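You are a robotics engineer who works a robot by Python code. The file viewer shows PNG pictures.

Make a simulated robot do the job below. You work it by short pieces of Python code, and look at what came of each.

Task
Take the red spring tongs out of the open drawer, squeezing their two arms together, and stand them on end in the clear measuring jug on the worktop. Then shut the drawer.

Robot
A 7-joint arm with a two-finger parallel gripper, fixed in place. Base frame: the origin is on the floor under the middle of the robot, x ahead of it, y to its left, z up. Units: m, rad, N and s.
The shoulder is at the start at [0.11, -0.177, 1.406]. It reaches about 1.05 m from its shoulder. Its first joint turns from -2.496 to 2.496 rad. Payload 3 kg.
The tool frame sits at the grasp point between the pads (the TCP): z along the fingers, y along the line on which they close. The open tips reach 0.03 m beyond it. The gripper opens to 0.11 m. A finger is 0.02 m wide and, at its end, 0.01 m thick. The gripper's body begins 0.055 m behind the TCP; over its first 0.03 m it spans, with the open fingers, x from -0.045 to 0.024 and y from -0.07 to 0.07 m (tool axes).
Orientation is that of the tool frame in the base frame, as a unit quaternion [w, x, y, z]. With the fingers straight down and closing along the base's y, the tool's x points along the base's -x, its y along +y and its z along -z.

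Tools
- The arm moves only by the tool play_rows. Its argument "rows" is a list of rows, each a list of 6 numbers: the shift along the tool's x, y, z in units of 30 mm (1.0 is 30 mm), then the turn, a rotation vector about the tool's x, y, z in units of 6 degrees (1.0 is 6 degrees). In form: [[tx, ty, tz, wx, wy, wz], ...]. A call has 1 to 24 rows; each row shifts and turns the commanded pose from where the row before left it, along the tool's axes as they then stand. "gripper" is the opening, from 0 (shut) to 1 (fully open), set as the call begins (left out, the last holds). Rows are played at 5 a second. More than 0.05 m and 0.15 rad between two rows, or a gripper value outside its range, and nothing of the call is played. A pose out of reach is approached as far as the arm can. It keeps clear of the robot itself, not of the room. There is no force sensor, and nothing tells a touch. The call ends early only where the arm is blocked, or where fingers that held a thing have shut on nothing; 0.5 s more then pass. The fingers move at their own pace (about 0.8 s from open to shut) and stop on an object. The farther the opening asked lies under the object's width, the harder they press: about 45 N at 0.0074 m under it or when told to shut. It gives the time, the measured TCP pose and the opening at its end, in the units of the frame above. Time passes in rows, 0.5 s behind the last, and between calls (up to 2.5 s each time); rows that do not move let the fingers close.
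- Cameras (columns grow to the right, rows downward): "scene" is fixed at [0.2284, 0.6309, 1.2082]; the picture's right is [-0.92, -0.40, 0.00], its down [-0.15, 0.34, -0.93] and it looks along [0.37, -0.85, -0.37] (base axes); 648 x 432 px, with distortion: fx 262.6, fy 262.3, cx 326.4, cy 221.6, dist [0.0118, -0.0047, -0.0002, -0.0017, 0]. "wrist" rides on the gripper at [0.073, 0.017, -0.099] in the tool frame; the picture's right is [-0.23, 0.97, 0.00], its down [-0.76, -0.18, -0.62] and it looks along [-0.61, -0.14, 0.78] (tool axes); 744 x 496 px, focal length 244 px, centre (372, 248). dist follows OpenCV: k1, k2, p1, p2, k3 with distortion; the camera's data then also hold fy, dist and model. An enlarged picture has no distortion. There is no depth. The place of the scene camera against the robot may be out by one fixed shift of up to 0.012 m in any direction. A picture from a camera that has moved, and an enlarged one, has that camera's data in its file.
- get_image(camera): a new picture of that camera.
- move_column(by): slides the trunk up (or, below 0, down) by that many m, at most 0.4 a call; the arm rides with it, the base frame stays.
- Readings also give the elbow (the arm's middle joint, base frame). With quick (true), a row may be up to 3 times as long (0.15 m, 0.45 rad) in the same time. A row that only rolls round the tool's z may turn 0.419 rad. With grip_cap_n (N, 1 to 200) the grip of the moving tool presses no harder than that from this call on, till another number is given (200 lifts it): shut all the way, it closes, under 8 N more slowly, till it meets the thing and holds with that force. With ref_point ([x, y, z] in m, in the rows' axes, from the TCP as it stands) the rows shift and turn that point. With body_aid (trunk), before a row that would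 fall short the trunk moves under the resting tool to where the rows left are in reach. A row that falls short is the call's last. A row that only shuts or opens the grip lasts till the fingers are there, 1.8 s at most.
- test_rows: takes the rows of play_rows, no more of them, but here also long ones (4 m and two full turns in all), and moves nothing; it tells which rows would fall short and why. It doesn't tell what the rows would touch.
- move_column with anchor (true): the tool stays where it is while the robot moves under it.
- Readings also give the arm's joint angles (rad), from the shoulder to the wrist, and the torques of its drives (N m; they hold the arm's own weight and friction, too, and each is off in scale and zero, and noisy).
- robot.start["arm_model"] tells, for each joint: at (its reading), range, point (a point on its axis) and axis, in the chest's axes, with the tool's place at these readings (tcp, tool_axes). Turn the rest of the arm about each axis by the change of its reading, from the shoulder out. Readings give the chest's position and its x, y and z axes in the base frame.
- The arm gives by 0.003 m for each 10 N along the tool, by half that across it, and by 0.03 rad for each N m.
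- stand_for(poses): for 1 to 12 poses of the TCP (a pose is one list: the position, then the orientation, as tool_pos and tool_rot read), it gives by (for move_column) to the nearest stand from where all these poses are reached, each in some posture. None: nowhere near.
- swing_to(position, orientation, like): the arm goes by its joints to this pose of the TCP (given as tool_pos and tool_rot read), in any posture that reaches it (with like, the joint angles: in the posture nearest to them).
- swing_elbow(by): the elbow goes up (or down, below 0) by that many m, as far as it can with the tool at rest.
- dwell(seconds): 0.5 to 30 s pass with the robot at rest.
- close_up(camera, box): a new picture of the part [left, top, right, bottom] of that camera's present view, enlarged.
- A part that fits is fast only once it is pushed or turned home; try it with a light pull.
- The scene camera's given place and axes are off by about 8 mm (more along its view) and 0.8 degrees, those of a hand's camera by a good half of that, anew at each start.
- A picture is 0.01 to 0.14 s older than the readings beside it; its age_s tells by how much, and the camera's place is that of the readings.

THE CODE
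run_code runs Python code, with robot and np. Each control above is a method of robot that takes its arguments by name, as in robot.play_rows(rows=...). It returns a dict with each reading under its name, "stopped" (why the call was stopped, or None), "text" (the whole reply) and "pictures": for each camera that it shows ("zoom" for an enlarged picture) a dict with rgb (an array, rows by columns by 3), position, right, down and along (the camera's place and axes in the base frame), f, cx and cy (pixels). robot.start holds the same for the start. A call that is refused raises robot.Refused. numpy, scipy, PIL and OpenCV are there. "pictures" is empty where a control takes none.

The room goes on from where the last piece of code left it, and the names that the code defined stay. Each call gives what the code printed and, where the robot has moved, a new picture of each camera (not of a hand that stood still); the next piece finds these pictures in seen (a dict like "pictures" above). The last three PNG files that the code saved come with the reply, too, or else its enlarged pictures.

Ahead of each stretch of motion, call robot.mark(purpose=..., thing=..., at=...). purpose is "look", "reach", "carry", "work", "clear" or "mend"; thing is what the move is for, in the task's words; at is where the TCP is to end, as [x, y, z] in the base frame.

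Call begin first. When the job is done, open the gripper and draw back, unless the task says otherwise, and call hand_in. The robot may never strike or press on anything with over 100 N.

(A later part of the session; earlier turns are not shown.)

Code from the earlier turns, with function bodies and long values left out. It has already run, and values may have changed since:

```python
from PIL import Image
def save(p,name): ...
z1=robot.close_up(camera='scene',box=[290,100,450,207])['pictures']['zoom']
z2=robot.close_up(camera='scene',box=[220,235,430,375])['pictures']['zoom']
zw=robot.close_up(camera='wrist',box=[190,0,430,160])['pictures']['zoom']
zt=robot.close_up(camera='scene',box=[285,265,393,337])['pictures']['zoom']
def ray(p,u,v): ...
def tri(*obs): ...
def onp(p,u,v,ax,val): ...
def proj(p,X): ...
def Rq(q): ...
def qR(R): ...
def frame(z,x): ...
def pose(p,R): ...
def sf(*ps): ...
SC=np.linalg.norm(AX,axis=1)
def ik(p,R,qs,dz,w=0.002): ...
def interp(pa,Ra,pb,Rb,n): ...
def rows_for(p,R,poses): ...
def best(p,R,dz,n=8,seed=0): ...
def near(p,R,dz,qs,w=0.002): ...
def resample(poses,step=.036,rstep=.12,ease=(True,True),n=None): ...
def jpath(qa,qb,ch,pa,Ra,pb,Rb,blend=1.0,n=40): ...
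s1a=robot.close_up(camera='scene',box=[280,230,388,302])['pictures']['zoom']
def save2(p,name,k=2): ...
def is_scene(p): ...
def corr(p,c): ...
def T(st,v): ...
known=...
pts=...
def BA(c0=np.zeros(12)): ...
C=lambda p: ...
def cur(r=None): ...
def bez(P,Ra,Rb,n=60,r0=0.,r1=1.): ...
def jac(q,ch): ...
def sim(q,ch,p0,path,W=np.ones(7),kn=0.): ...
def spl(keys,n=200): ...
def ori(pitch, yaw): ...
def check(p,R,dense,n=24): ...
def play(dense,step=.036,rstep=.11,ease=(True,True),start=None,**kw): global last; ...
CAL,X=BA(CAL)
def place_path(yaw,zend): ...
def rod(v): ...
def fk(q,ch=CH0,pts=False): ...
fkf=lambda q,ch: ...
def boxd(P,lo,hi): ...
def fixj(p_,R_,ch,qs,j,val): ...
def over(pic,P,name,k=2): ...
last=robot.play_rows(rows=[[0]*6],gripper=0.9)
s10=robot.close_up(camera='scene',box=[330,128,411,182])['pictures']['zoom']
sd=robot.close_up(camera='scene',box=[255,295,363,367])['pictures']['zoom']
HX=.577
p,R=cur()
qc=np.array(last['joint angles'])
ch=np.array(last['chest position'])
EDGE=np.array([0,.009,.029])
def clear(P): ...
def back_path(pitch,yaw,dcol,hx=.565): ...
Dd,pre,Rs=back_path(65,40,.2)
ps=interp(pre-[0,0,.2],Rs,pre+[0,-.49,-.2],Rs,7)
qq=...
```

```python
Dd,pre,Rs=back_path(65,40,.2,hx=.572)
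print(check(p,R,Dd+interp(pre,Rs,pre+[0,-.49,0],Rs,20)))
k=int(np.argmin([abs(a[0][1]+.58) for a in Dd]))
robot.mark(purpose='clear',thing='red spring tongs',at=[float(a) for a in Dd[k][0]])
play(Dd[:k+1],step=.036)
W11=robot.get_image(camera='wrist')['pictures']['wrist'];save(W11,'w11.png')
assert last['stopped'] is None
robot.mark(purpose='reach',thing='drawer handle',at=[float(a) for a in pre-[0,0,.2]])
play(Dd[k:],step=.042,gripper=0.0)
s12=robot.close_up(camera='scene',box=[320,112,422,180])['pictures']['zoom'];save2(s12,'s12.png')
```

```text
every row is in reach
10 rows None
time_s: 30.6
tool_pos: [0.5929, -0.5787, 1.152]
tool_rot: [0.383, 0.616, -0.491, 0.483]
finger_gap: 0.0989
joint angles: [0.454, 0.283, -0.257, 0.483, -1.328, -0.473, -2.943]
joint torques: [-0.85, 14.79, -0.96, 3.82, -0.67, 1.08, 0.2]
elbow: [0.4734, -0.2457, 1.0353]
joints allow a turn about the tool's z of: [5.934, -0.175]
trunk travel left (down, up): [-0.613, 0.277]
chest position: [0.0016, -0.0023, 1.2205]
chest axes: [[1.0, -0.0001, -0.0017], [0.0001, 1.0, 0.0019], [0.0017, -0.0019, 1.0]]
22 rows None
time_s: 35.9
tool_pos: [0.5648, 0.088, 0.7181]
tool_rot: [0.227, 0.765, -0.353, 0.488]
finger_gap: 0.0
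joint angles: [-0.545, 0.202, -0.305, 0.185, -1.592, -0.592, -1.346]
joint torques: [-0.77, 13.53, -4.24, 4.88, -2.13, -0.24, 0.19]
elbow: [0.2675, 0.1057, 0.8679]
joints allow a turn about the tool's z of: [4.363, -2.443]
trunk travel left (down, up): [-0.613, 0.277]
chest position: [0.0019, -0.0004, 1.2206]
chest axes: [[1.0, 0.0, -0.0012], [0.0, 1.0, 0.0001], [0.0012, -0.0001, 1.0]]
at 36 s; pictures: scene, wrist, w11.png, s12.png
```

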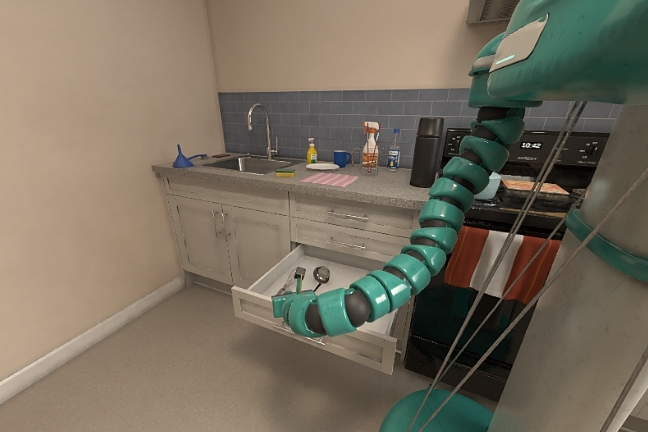

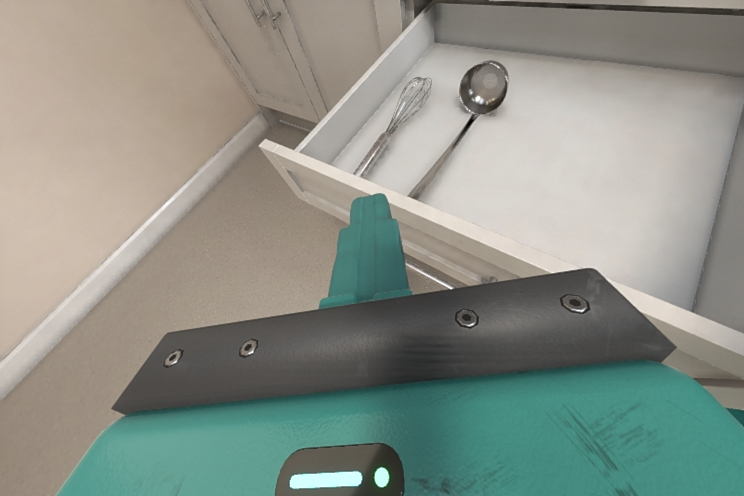

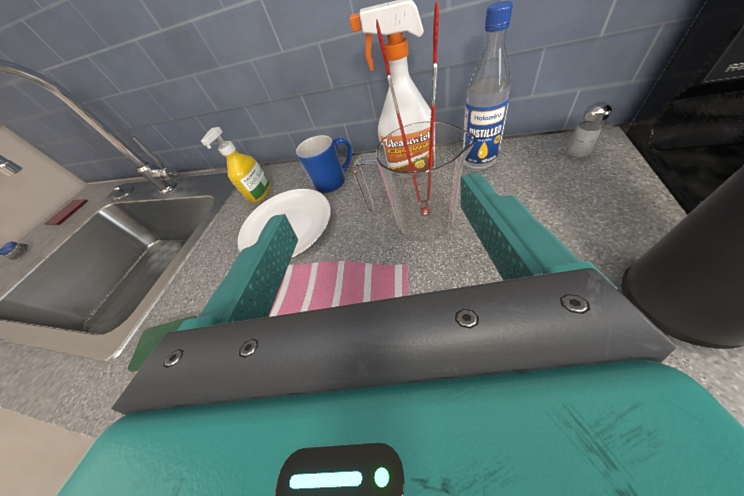

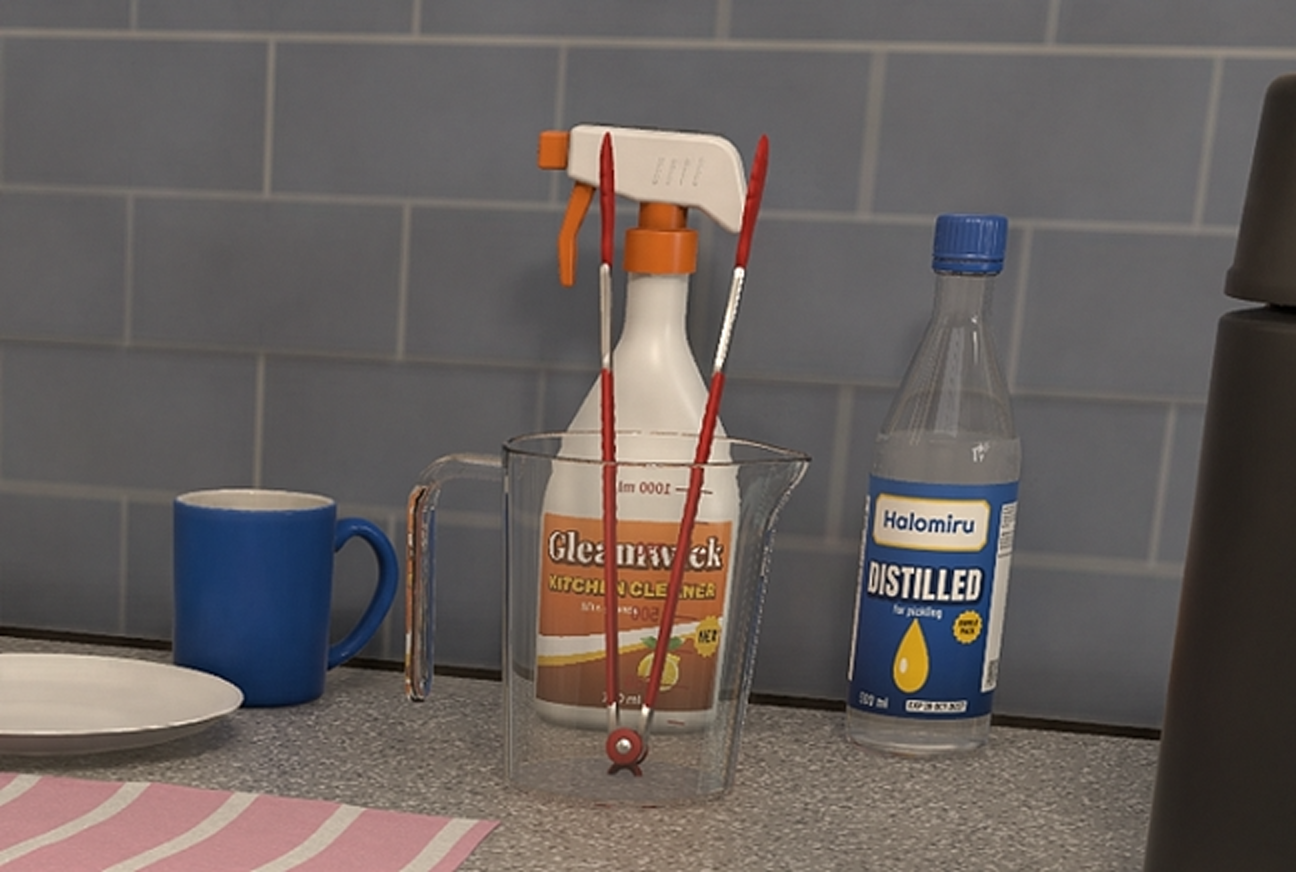

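```python
W12=seen['wrist'];st12=last
w12a=robot.close_up(camera='wrist',box=[380,0,590,140])['pictures']['zoom'];save(w12a,'w12a.png')
w12b=robot.close_up(camera='wrist',box=[380,200,545,310])['pictures']['zoom'];save(w12b,'w12b.png')
w12c=robot.close_up(camera='wrist',box=[235,115,385,215])['pictures']['zoom'];save(w12c,'w12c.png')
print('handle',onp(C(W12),430,274,2,.506),'front corner',onp(C(W12),259,146,2,.575))
print('bowl centre',tri((C(W12),484,88),(C(zt),219,62)),'r',53/1577*1.27)
print('side top',tri((C(W12),432,2),(C(s1a),131,83)))
```

```text
handle [0.5686 0.0211 0.506 ] front corner [ 0.901  -0.0143  0.575 ]
bowl centre (array([ 0.6526, -0.3278,  0.5167]), [0.002, 0.002]) r 0.04268230818008877
side top (array([ 0.8383, -0.4782,  0.5691]), [0.0007, 0.0007])
at 36 s; pictures: w12a.png, w12b.png, w12c.png
```

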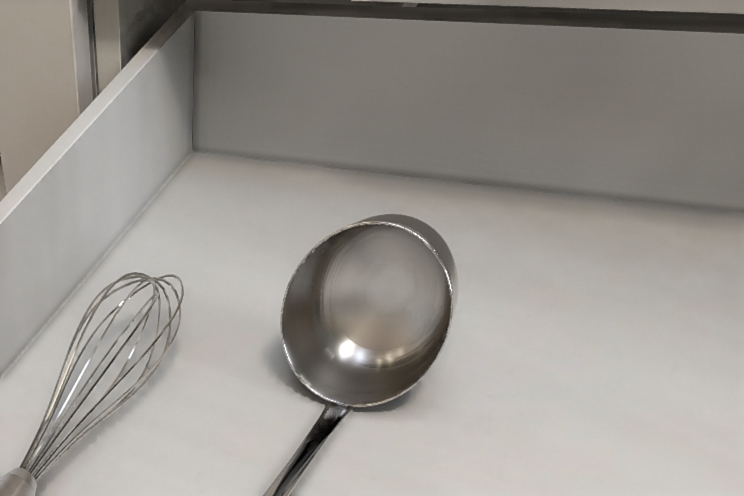

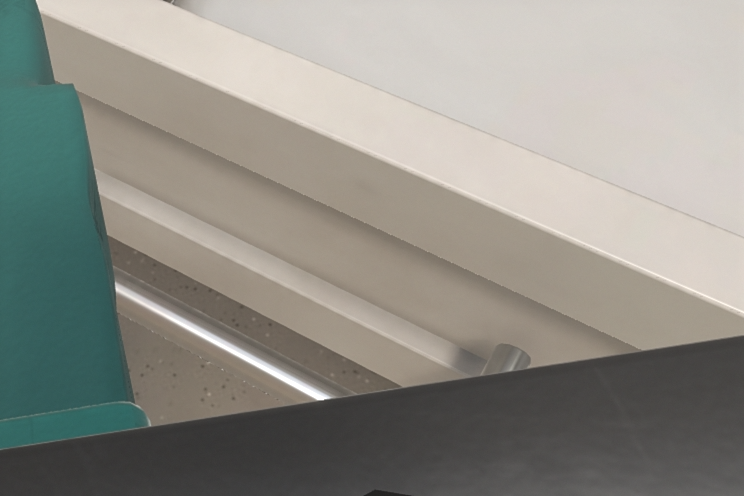

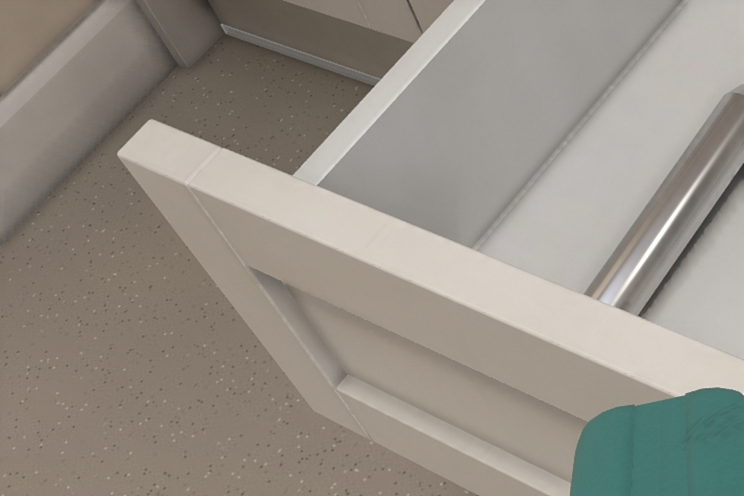

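```python
last=robot.move_column(by=-0.2);print(last['text']);st13=last
print(T(last,EDGE))
w13a=robot.close_up(camera='wrist',box=[235,70,700,380])['pictures']['zoom'];save2(w13a,'w13a.png')
s13=robot.close_up(camera='scene',box=[240,300,348,372])['pictures']['zoom'];save2(s13,'s13.png')
```

```text
time_s: 38.8
tool_pos: [0.5643, 0.0868, 0.5199]
tool_rot: [0.227, 0.764, -0.354, 0.488]
finger_gap: 0.0
joint angles: [-0.513, 0.202, -0.321, 0.178, -1.613, -0.592, -1.332]
joint torques: [0.25, 13.74, -4.67, 6.46, -2.07, -0.21, 0.1]
elbow: [0.2715, 0.1056, 0.67]
trunk travel left (down, up): [-0.413, 0.477]
chest position: [0.0008, 0.0006, 1.0246]
chest axes: [[1.0, 0.0, -0.0011], [0.0, 1.0, 0.0], [0.0011, 0.0, 1.0]]
[0.5744 0.0609 0.5077]
at 39 s; pictures: scene, wrist, w13a.png, s13.png
```

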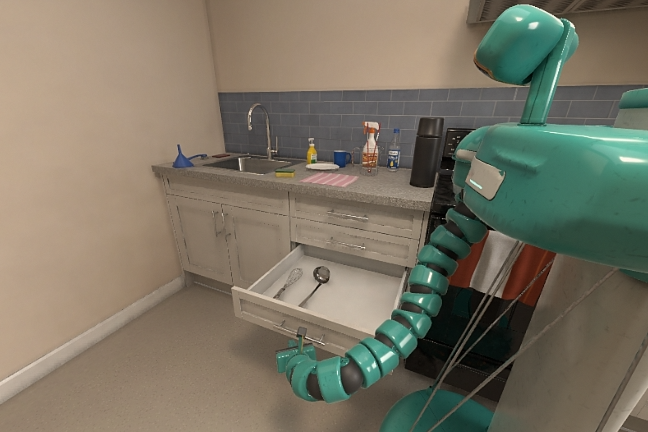

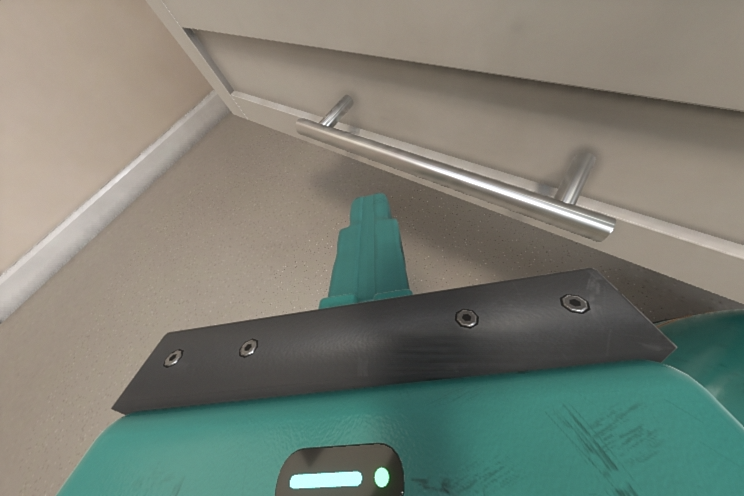

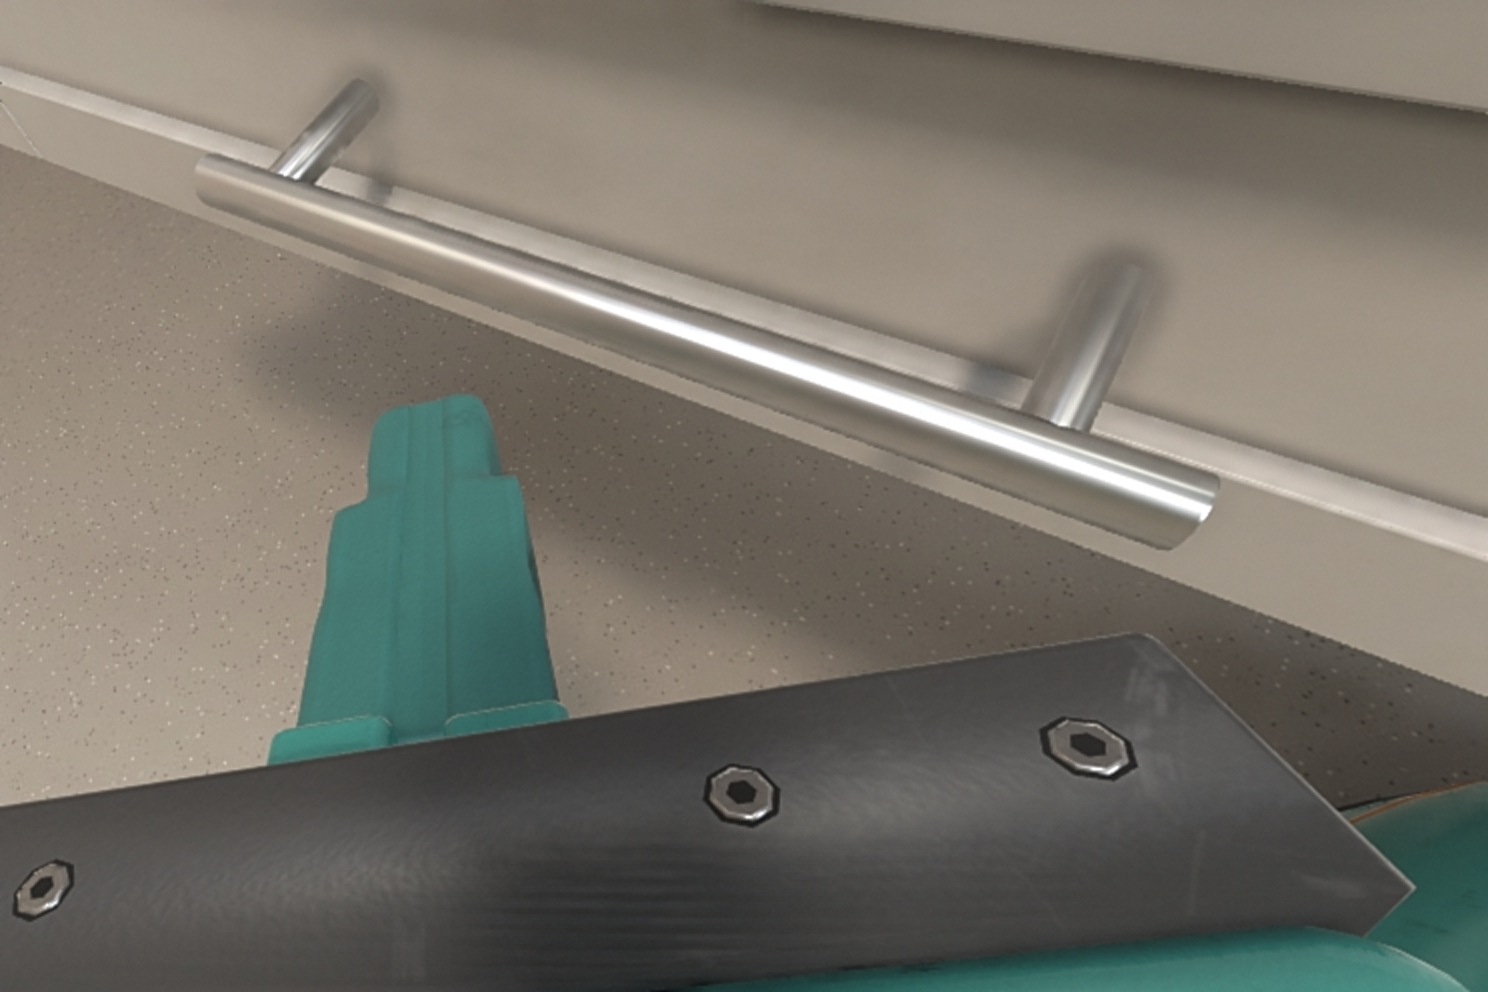

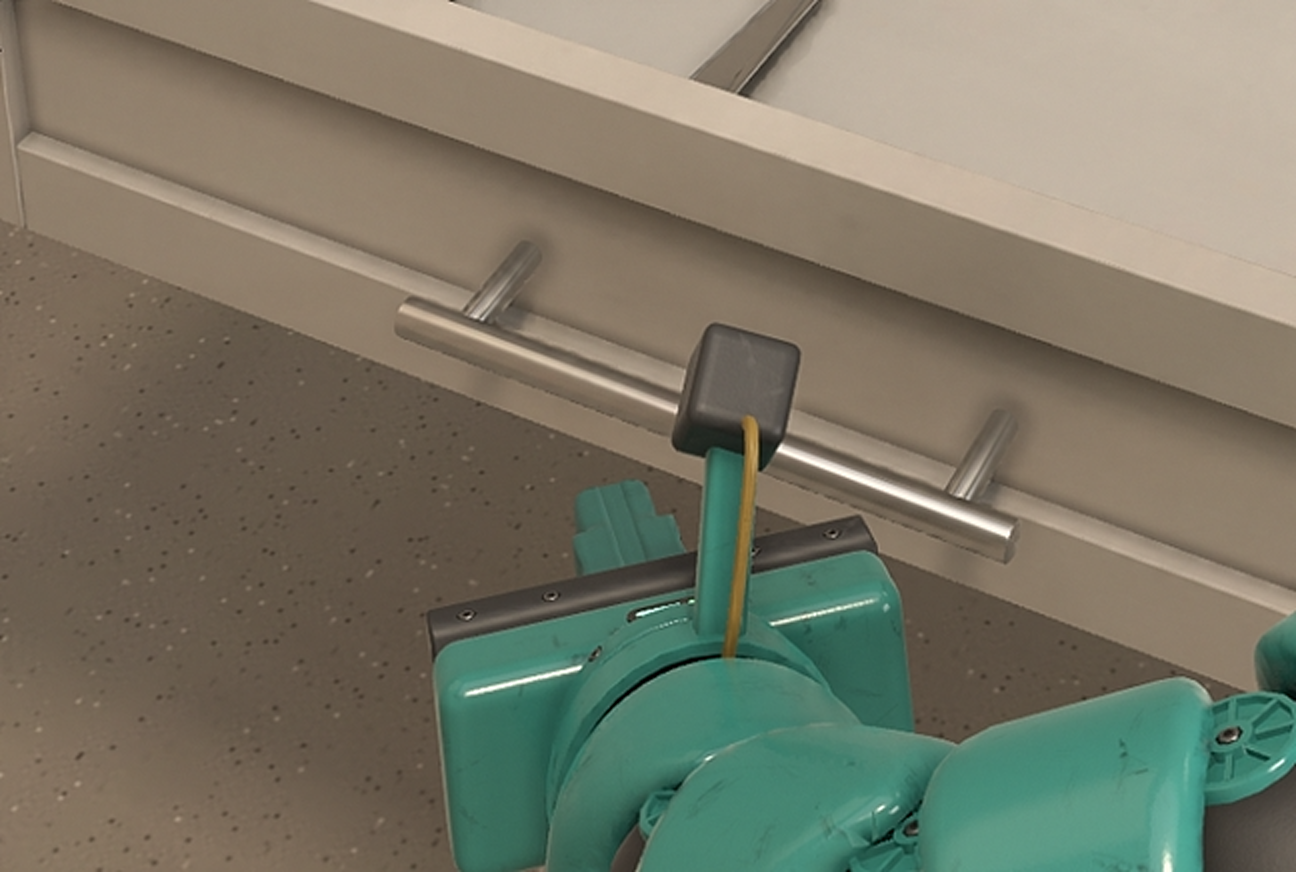

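```python
pts['h']=[(s13,202,157.5),(zw,691,111),(w13a,103,90)]
pts['hR']=[(s13,506,270.5),(w13a,597,256)]
pts['postL']=[(s13,264,126),(w13a,181,49)]
pts['postR']=[(s13,502,211),(w13a,559,141),(w12b,512,355)]
pts['fo'].append((w12c,117,154));pts['fi'].append((w12c,151,119))
pts['backfloor']=[(s1a,144.5,152),(w12a,193,151)]
pts['neck'].append((w12a,338,407))
known.append((s13,305,242,T(st13,[.01,0,.03])));known.append((w13a,213,200.5,T(st13,[.01,0,.03])))
CAL,X=BA(CAL)
for n in['h','hR','postL','postR','fo','fi','h2','backfloor']:print(n,*X[n])
for z in(.50,.504,.508): print(z,onp(C(w12b),230,345,2,z),onp(C(w13a),350,173,2,z),onp(C(s13),290,188,2,z))
print('side',[onp(C(w12a),*uv,2,.569) for uv in[(0,222),(185,13)]],onp(C(w12c),315,185,2,.569))
print('side zw',[onp(C(zw),*uv,2,.569) for uv in[(645,389),(230,494)]])
print('front',[onp(C(w12b),*uv,2,.575) for uv in[(50,20),(740,314)]],onp(C(w12c),117,154,2,.575))
```

```text
cal [ 0.0093 -0.0118 -0.002  -0.0105  0.005  -0.0156 -0.0004  0.0011  0.0062  0.002   0.0034  0.0027] rms 0.6251845327557092 max 2.1681996133962893
h [0.6775 0.0271 0.5087] [0.0011 0.001  0.0013]
hR [0.4785 0.0261 0.5079] [0.0009 0.0021 0.0024]
postL [ 0.6586 -0.0113  0.5076] [0.0035 0.0038 0.0037]
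postR [ 0.4986 -0.0104  0.509 ] [0.0008 0.0018 0.0022]
fo [ 0.8988 -0.0128  0.5763] [0.0017 0.0009 0.0015]
fi [ 0.8983 -0.0293  0.5767] [0.0017 0.001  0.0015]
h2 [ 0.6774 -0.4259  0.6509] [0.0011 0.0026 0.0035]
backfloor [ 0.8481 -0.515   0.478 ] [0.0118 0.0221 0.0124]
0.5 [0.5663 0.0225 0.5   ] [0.5545 0.0196 0.5   ] [0.6223 0.0188 0.5   ]
0.504 [0.5657 0.0237 0.504 ] [0.5532 0.0229 0.504 ] [0.62   0.0222 0.504 ]
0.508 [0.5651 0.0249 0.508 ] [0.552  0.0261 0.508 ] [0.6178 0.0255 0.508 ]
side [array([ 0.829 , -0.2706,  0.569 ]), array([ 0.8324, -0.4714,  0.569 ])] [ 0.8286 -0.0345  0.569 ]
side zw [array([ 0.8512, -0.044 ,  0.569 ]), array([ 0.851 , -0.4396,  0.569 ])]
front [array([ 0.6397, -0.0119,  0.575 ]), array([ 0.4683, -0.013 ,  0.575 ])] [ 0.9009 -0.0136  0.575 ]
at 39 s; pictures: none, as the robot has not moved
```

```python
p,R=cur()
steps=np.array([.01,.012,.012,.015,.02]+[.022]*16+[.017,.012,.007]);ys=np.cumsum(steps)
path=[(p+[0,-y,.002],R) for y in ys]
rows=rows_for(p,R,path);t=robot.test_rows(rows=rows)['text'];print(t)
assert 'would fall short' not in t
robot.mark(purpose='work',thing='drawer: push shut',at=[float(p[0]),float(p[1]-.481),float(p[2]+.002)])
last=robot.play_rows(rows=rows);print(last['stopped'],last['text']);st14=last
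print(T(last,EDGE))
s14=robot.close_up(camera='scene',box=[280,210,430,310])['pictures']['zoom'];save2(s14,'s14.png')
```

```text
every row is in reach
None time_s: 43.9
tool_pos: [0.5638, -0.3694, 0.5207]
tool_rot: [0.225, 0.765, -0.353, 0.489]
finger_gap: 0.0
joint angles: [0.201, -0.042, -0.197, 0.485, -1.066, -0.272, -2.414]
joint torques: [2.66, 6.32, 1.33, 7.95, -1.67, -2.03, 0.09]
elbow: [0.229, -0.1225, 0.5939]
joints allow a turn about the tool's z of: [6.109, -1.571]
trunk travel left (down, up): [-0.413, 0.477]
chest position: [-0.0001, -0.0013, 1.0209]
chest axes: [[1.0, 0.0002, -0.0009], [-0.0002, 1.0, 0.0011], [0.0009, -0.0011, 1.0]]
[ 0.5741 -0.3952  0.5085]
at 44 s; pictures: scene, wrist, s14.png
```

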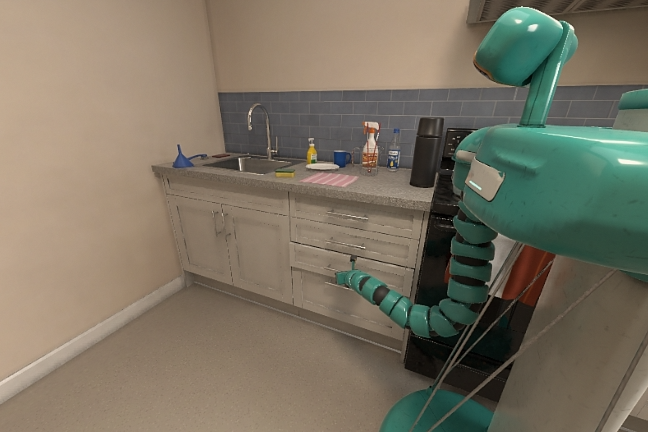

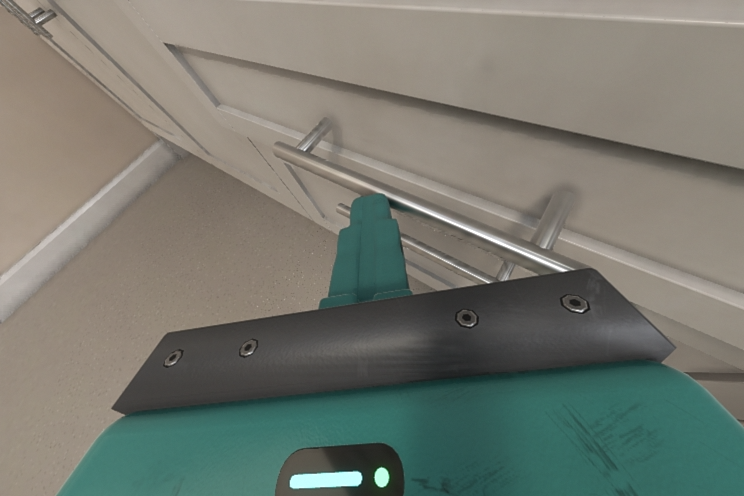

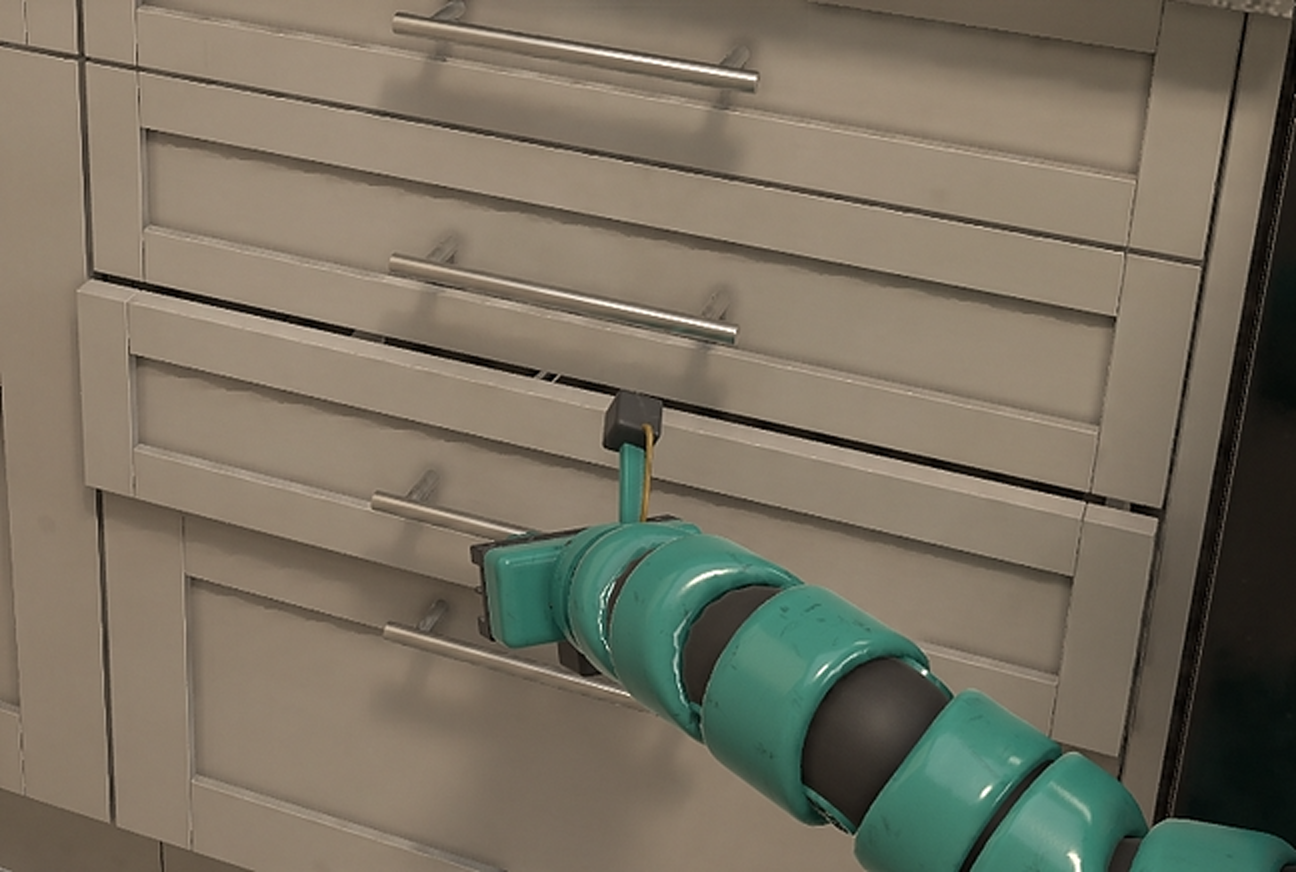

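```python
c=C(s14)
print('handle ends',[onp(c,a/2,b/2,0,.6775) for a,b in[(394,21),(390,264),(373,501),(385,631)]])
print('corners',onp(c,77/2,292/2,0,.8988),onp(c,93/2,271/2,0,.8988),onp(c,85/2,485/2,0,.8988),onp(c,103/2,491/2,0,.8988))
print('right corners',onp(c,1154/2,533/2,2,.5763),onp(c,1162/2,507/2,2,.5793))
s14b=robot.close_up(camera='scene',box=[278,232,368,292])['pictures']['zoom'];save2(s14b,'s14b.png')
```

```text
handle ends [array([ 0.6775, -0.4203,  0.7967]), array([ 0.6775, -0.4203,  0.6515]), array([ 0.6775, -0.4013,  0.5075]), array([ 0.6775, -0.4218,  0.4043])]
corners [ 0.8988 -0.4442  0.5737] [ 0.8988 -0.4637  0.5793] [ 0.8988 -0.4439  0.4351] [ 0.8988 -0.4653  0.4184]
right corners [ 0.2572 -0.4461  0.5763] [ 0.2562 -0.4685  0.5793]
at 44 s; pictures: s14b.png
```

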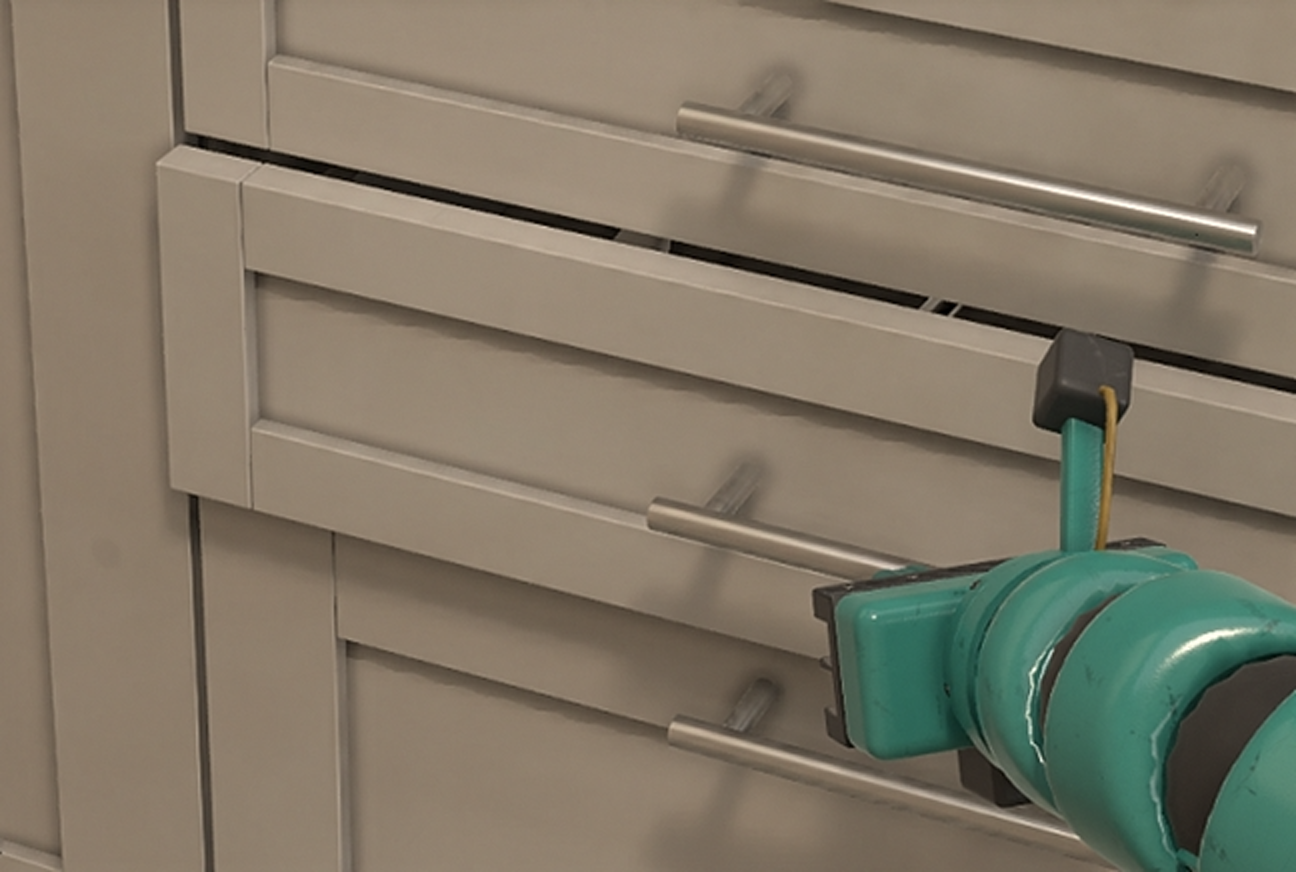

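```python
p,R=cur()
rows=rows_for(p,R,[(p+[0,-y,0],R) for y in np.cumsum([.005,.007,.005,.003,.0015])])
last=robot.play_rows(rows=rows);print(last['stopped'],last['text']);st15=last
print(T(last,EDGE))
s15=robot.close_up(camera='scene',box=[280,210,430,310])['pictures']['zoom'];save2(s15,'s15.png')
s15b=robot.close_up(camera='scene',box=[278,232,368,292])['pictures']['zoom'];save2(s15b,'s15b.png')
```

```text
None time_s: 45.1
tool_pos: [0.5636, -0.3913, 0.5204]
tool_rot: [0.225, 0.766, -0.355, 0.487]
finger_gap: 0.0
joint angles: [0.241, -0.038, -0.168, 0.483, -0.979, -0.276, -2.449]
joint torques: [3.29, 9.85, 2.4, 11.78, -2.23, -0.55, 0.16]
elbow: [0.2296, -0.1381, 0.5904]
joints allow a turn about the tool's z of: [6.283, -1.571]
trunk travel left (down, up): [-0.413, 0.477]
chest position: [-0.0001, -0.0014, 1.0209]
chest axes: [[1.0, 0.0003, -0.001], [-0.0003, 1.0, 0.0012], [0.001, -0.0012, 1.0]]
[ 0.5737 -0.4171  0.5081]
at 45 s; pictures: scene, wrist, s15.png, s15b.png
```

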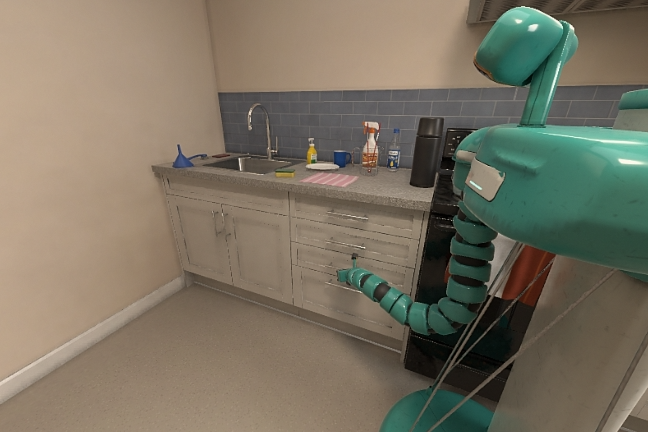

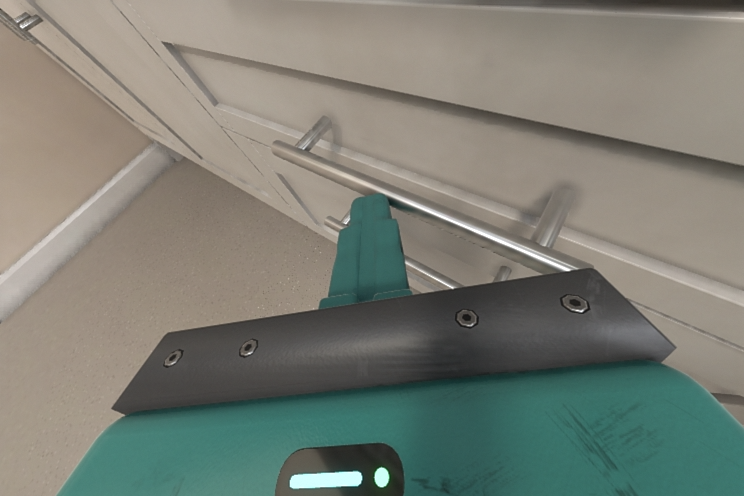

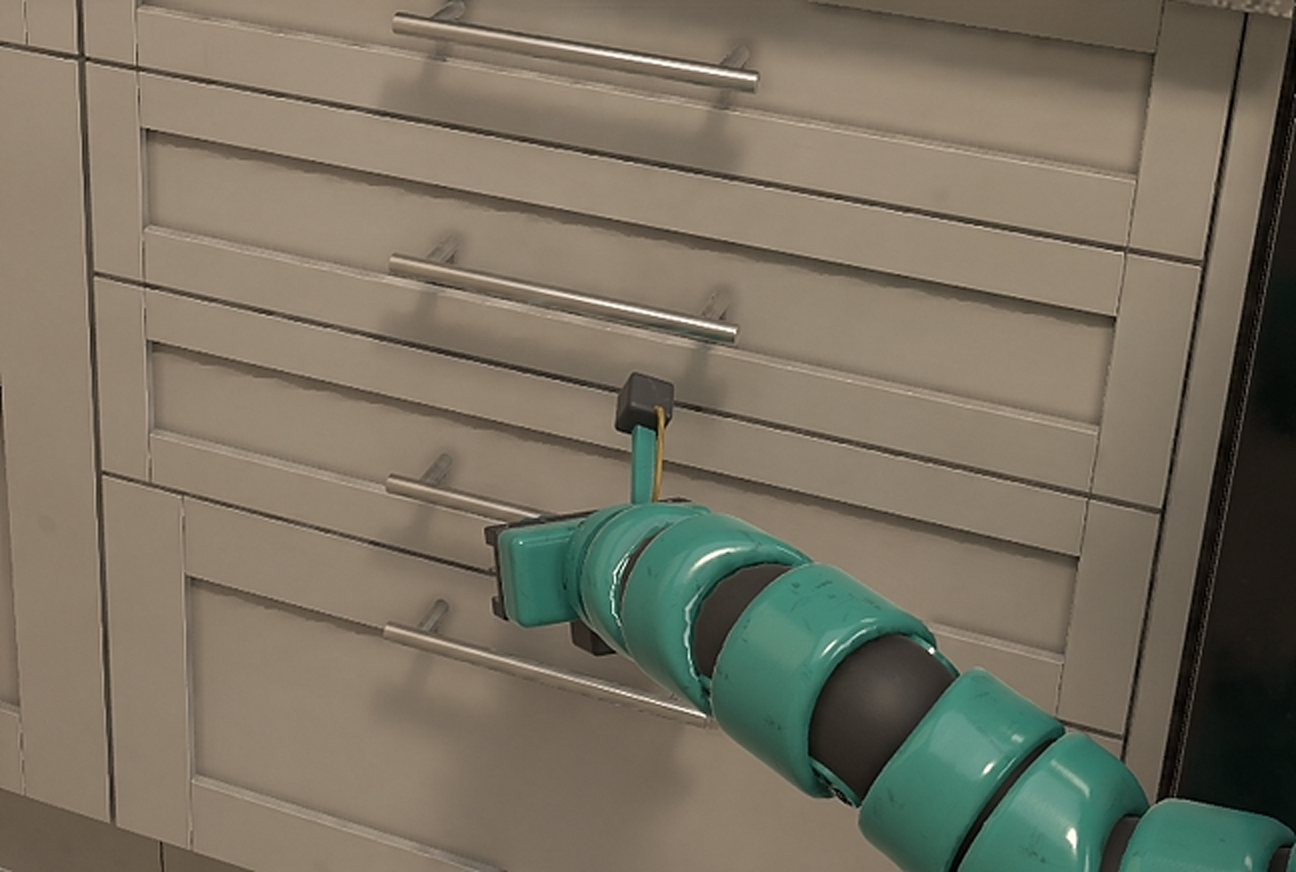

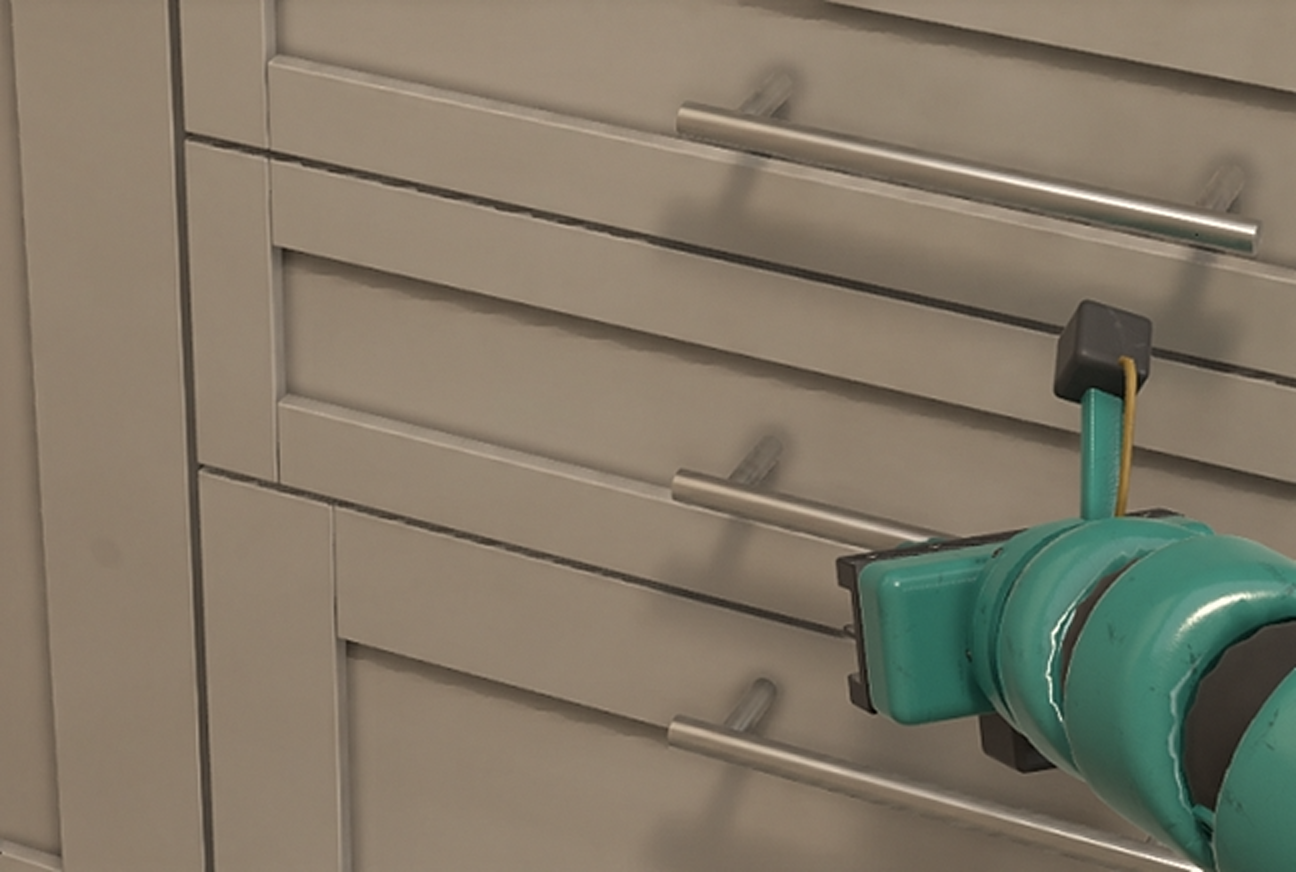

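```python
p,R=cur()
path=[(p+[0,y,y*.25],R) for y in np.cumsum([.025,.035,.035,.035,.03,.02,.01])]
rows=rows_for(p,R,path);t=robot.test_rows(rows=rows)['text'];print(t)
assert 'would fall short' not in t
robot.mark(purpose='clear',thing='drawer',at=[float(a) for a in path[-1][0]])
last=robot.play_rows(rows=rows,gripper=1.0);print(last['stopped'],last['text'])
s16=robot.close_up(camera='scene',box=[280,210,430,310])['pictures']['zoom'];save2(s16,'s16.png')
s17=robot.close_up(camera='scene',box=[290,100,450,207])['pictures']['zoom']
Image.fromarray(np.vstack([z1['rgb'],s17['rgb']]).astype('uint8')).save('before_after.png')
s18=robot.close_up(camera='scene',box=[320,112,422,180])['pictures']['zoom'];save2(s18,'s18.png')
```

```text
every row is in reach
None time_s: 47.0
tool_pos: [0.5653, -0.2012, 0.5673]
tool_rot: [0.227, 0.765, -0.356, 0.487]
finger_gap: 0.11
joint angles: [-0.307, -0.005, -0.291, 0.489, -1.541, -0.396, -2.14]
joint torques: [-0.38, 8.62, -1.42, 4.97, -1.42, 0.56, 0.13]
elbow: [0.2136, -0.0276, 0.6219]
joints allow a turn about the tool's z of: [5.061, -0.873]
trunk travel left (down, up): [-0.413, 0.477]
chest position: [-0.0002, -0.0012, 1.021]
chest axes: [[1.0, 0.0, -0.0009], [0.0, 1.0, 0.0009], [0.0009, -0.0009, 1.0]]
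at 47 s; pictures: scene, wrist, s16.png, before_after.png, s18.png
```

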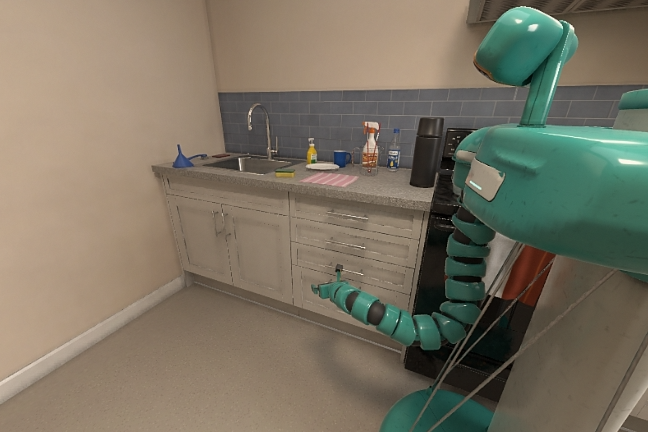

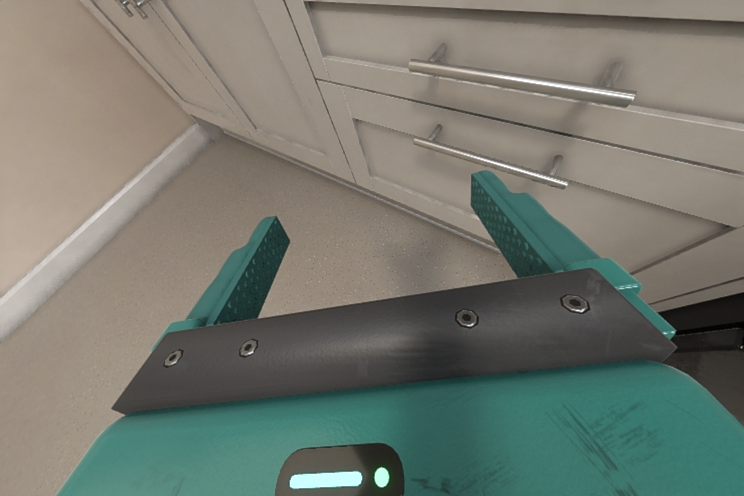

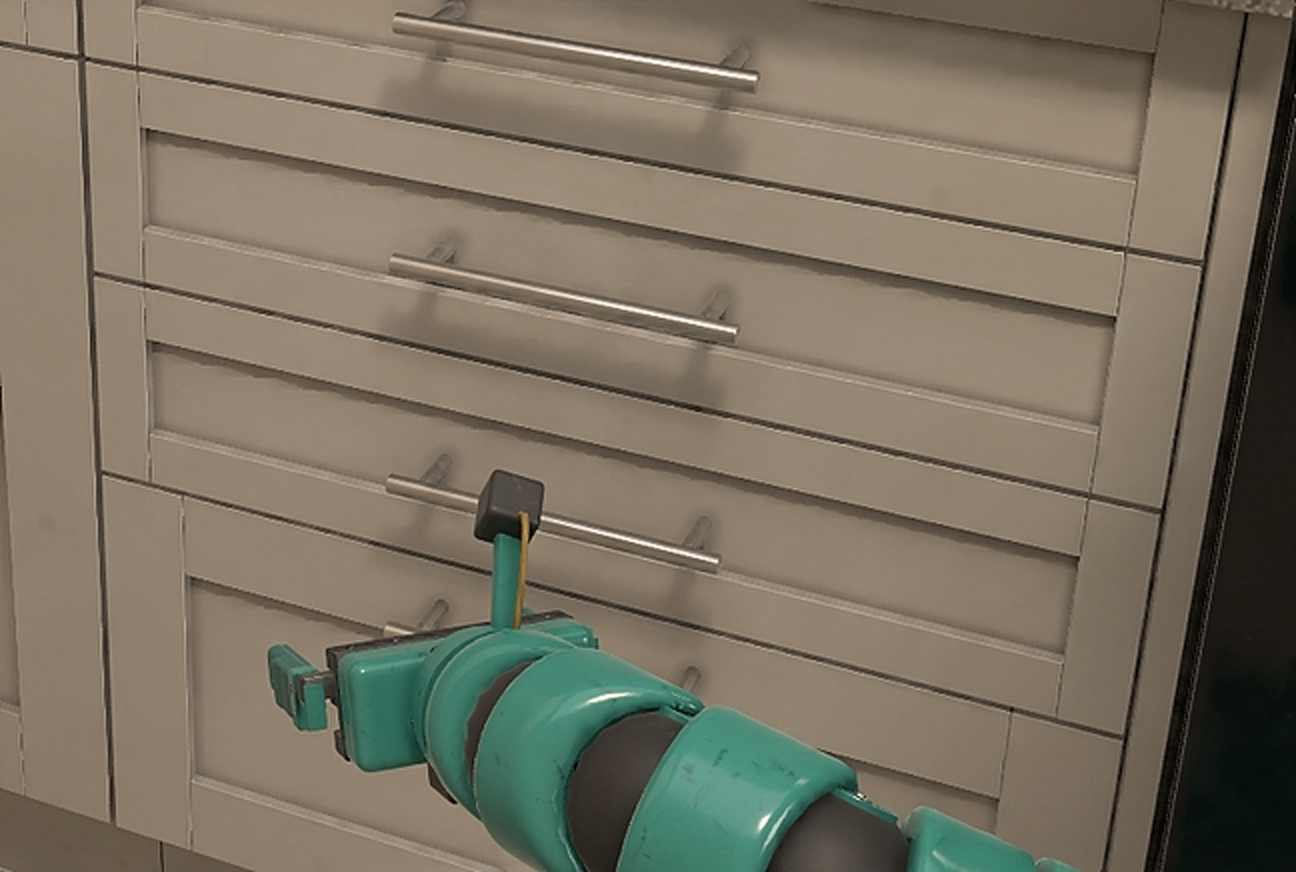

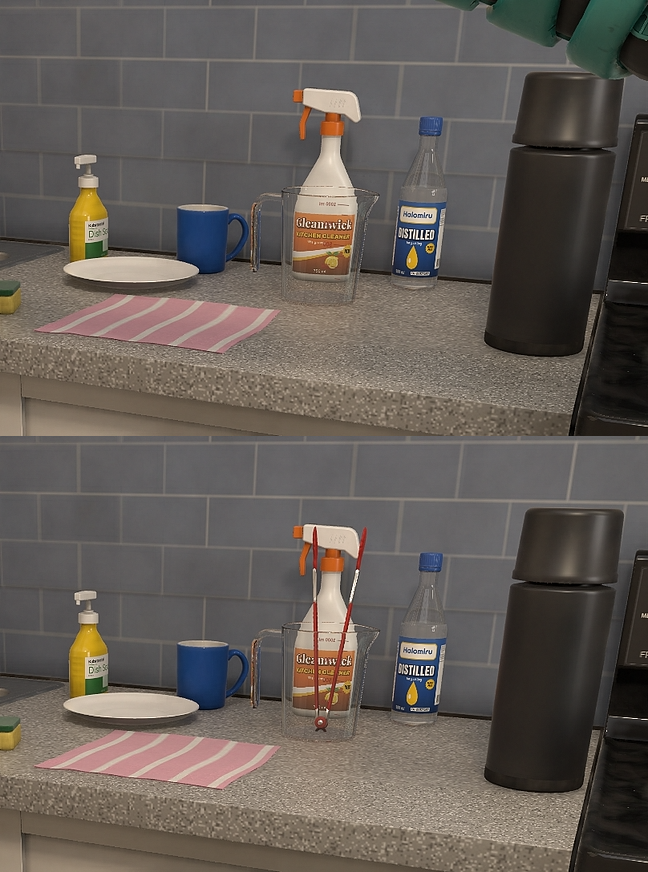

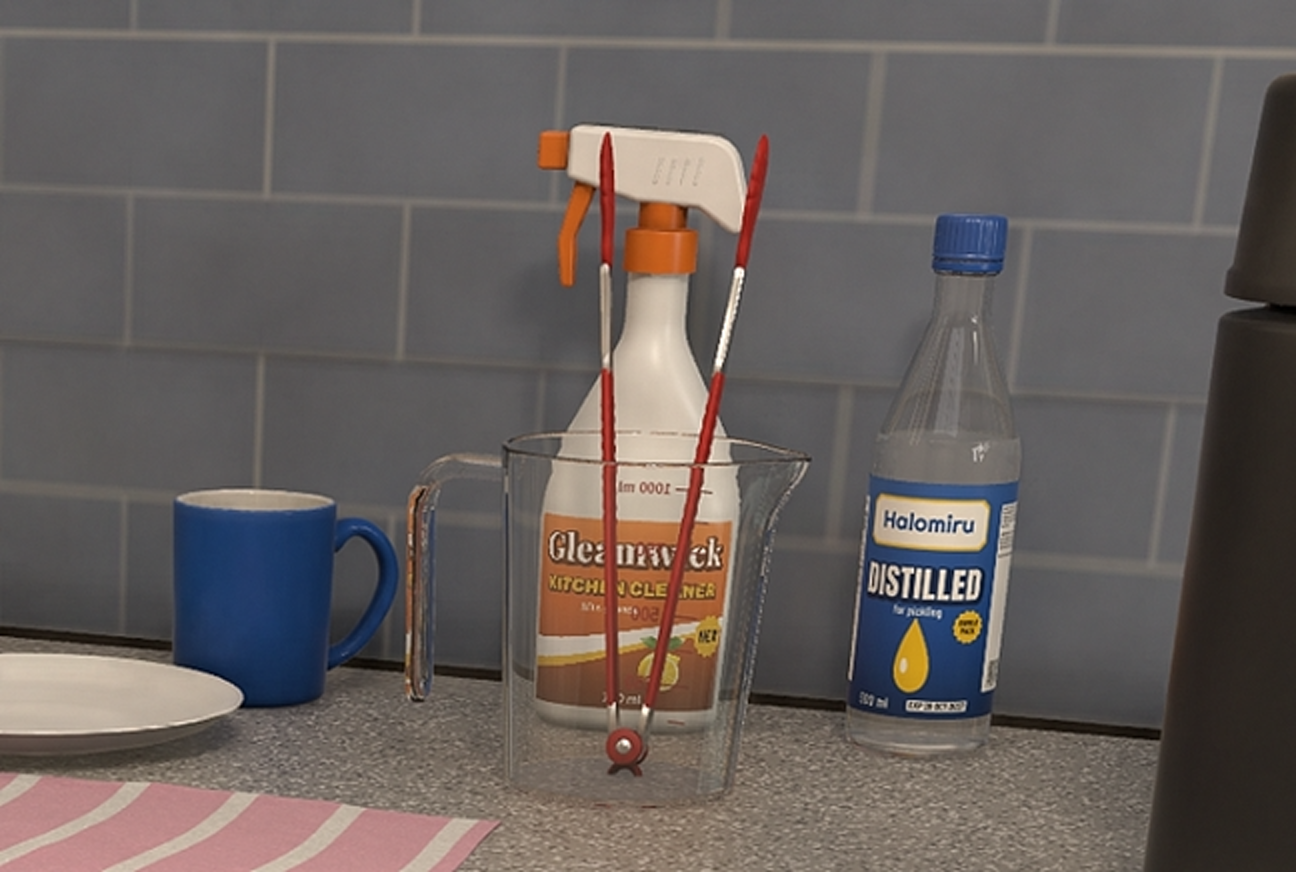

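Request:
hand_in()

```text
Handed in.
```

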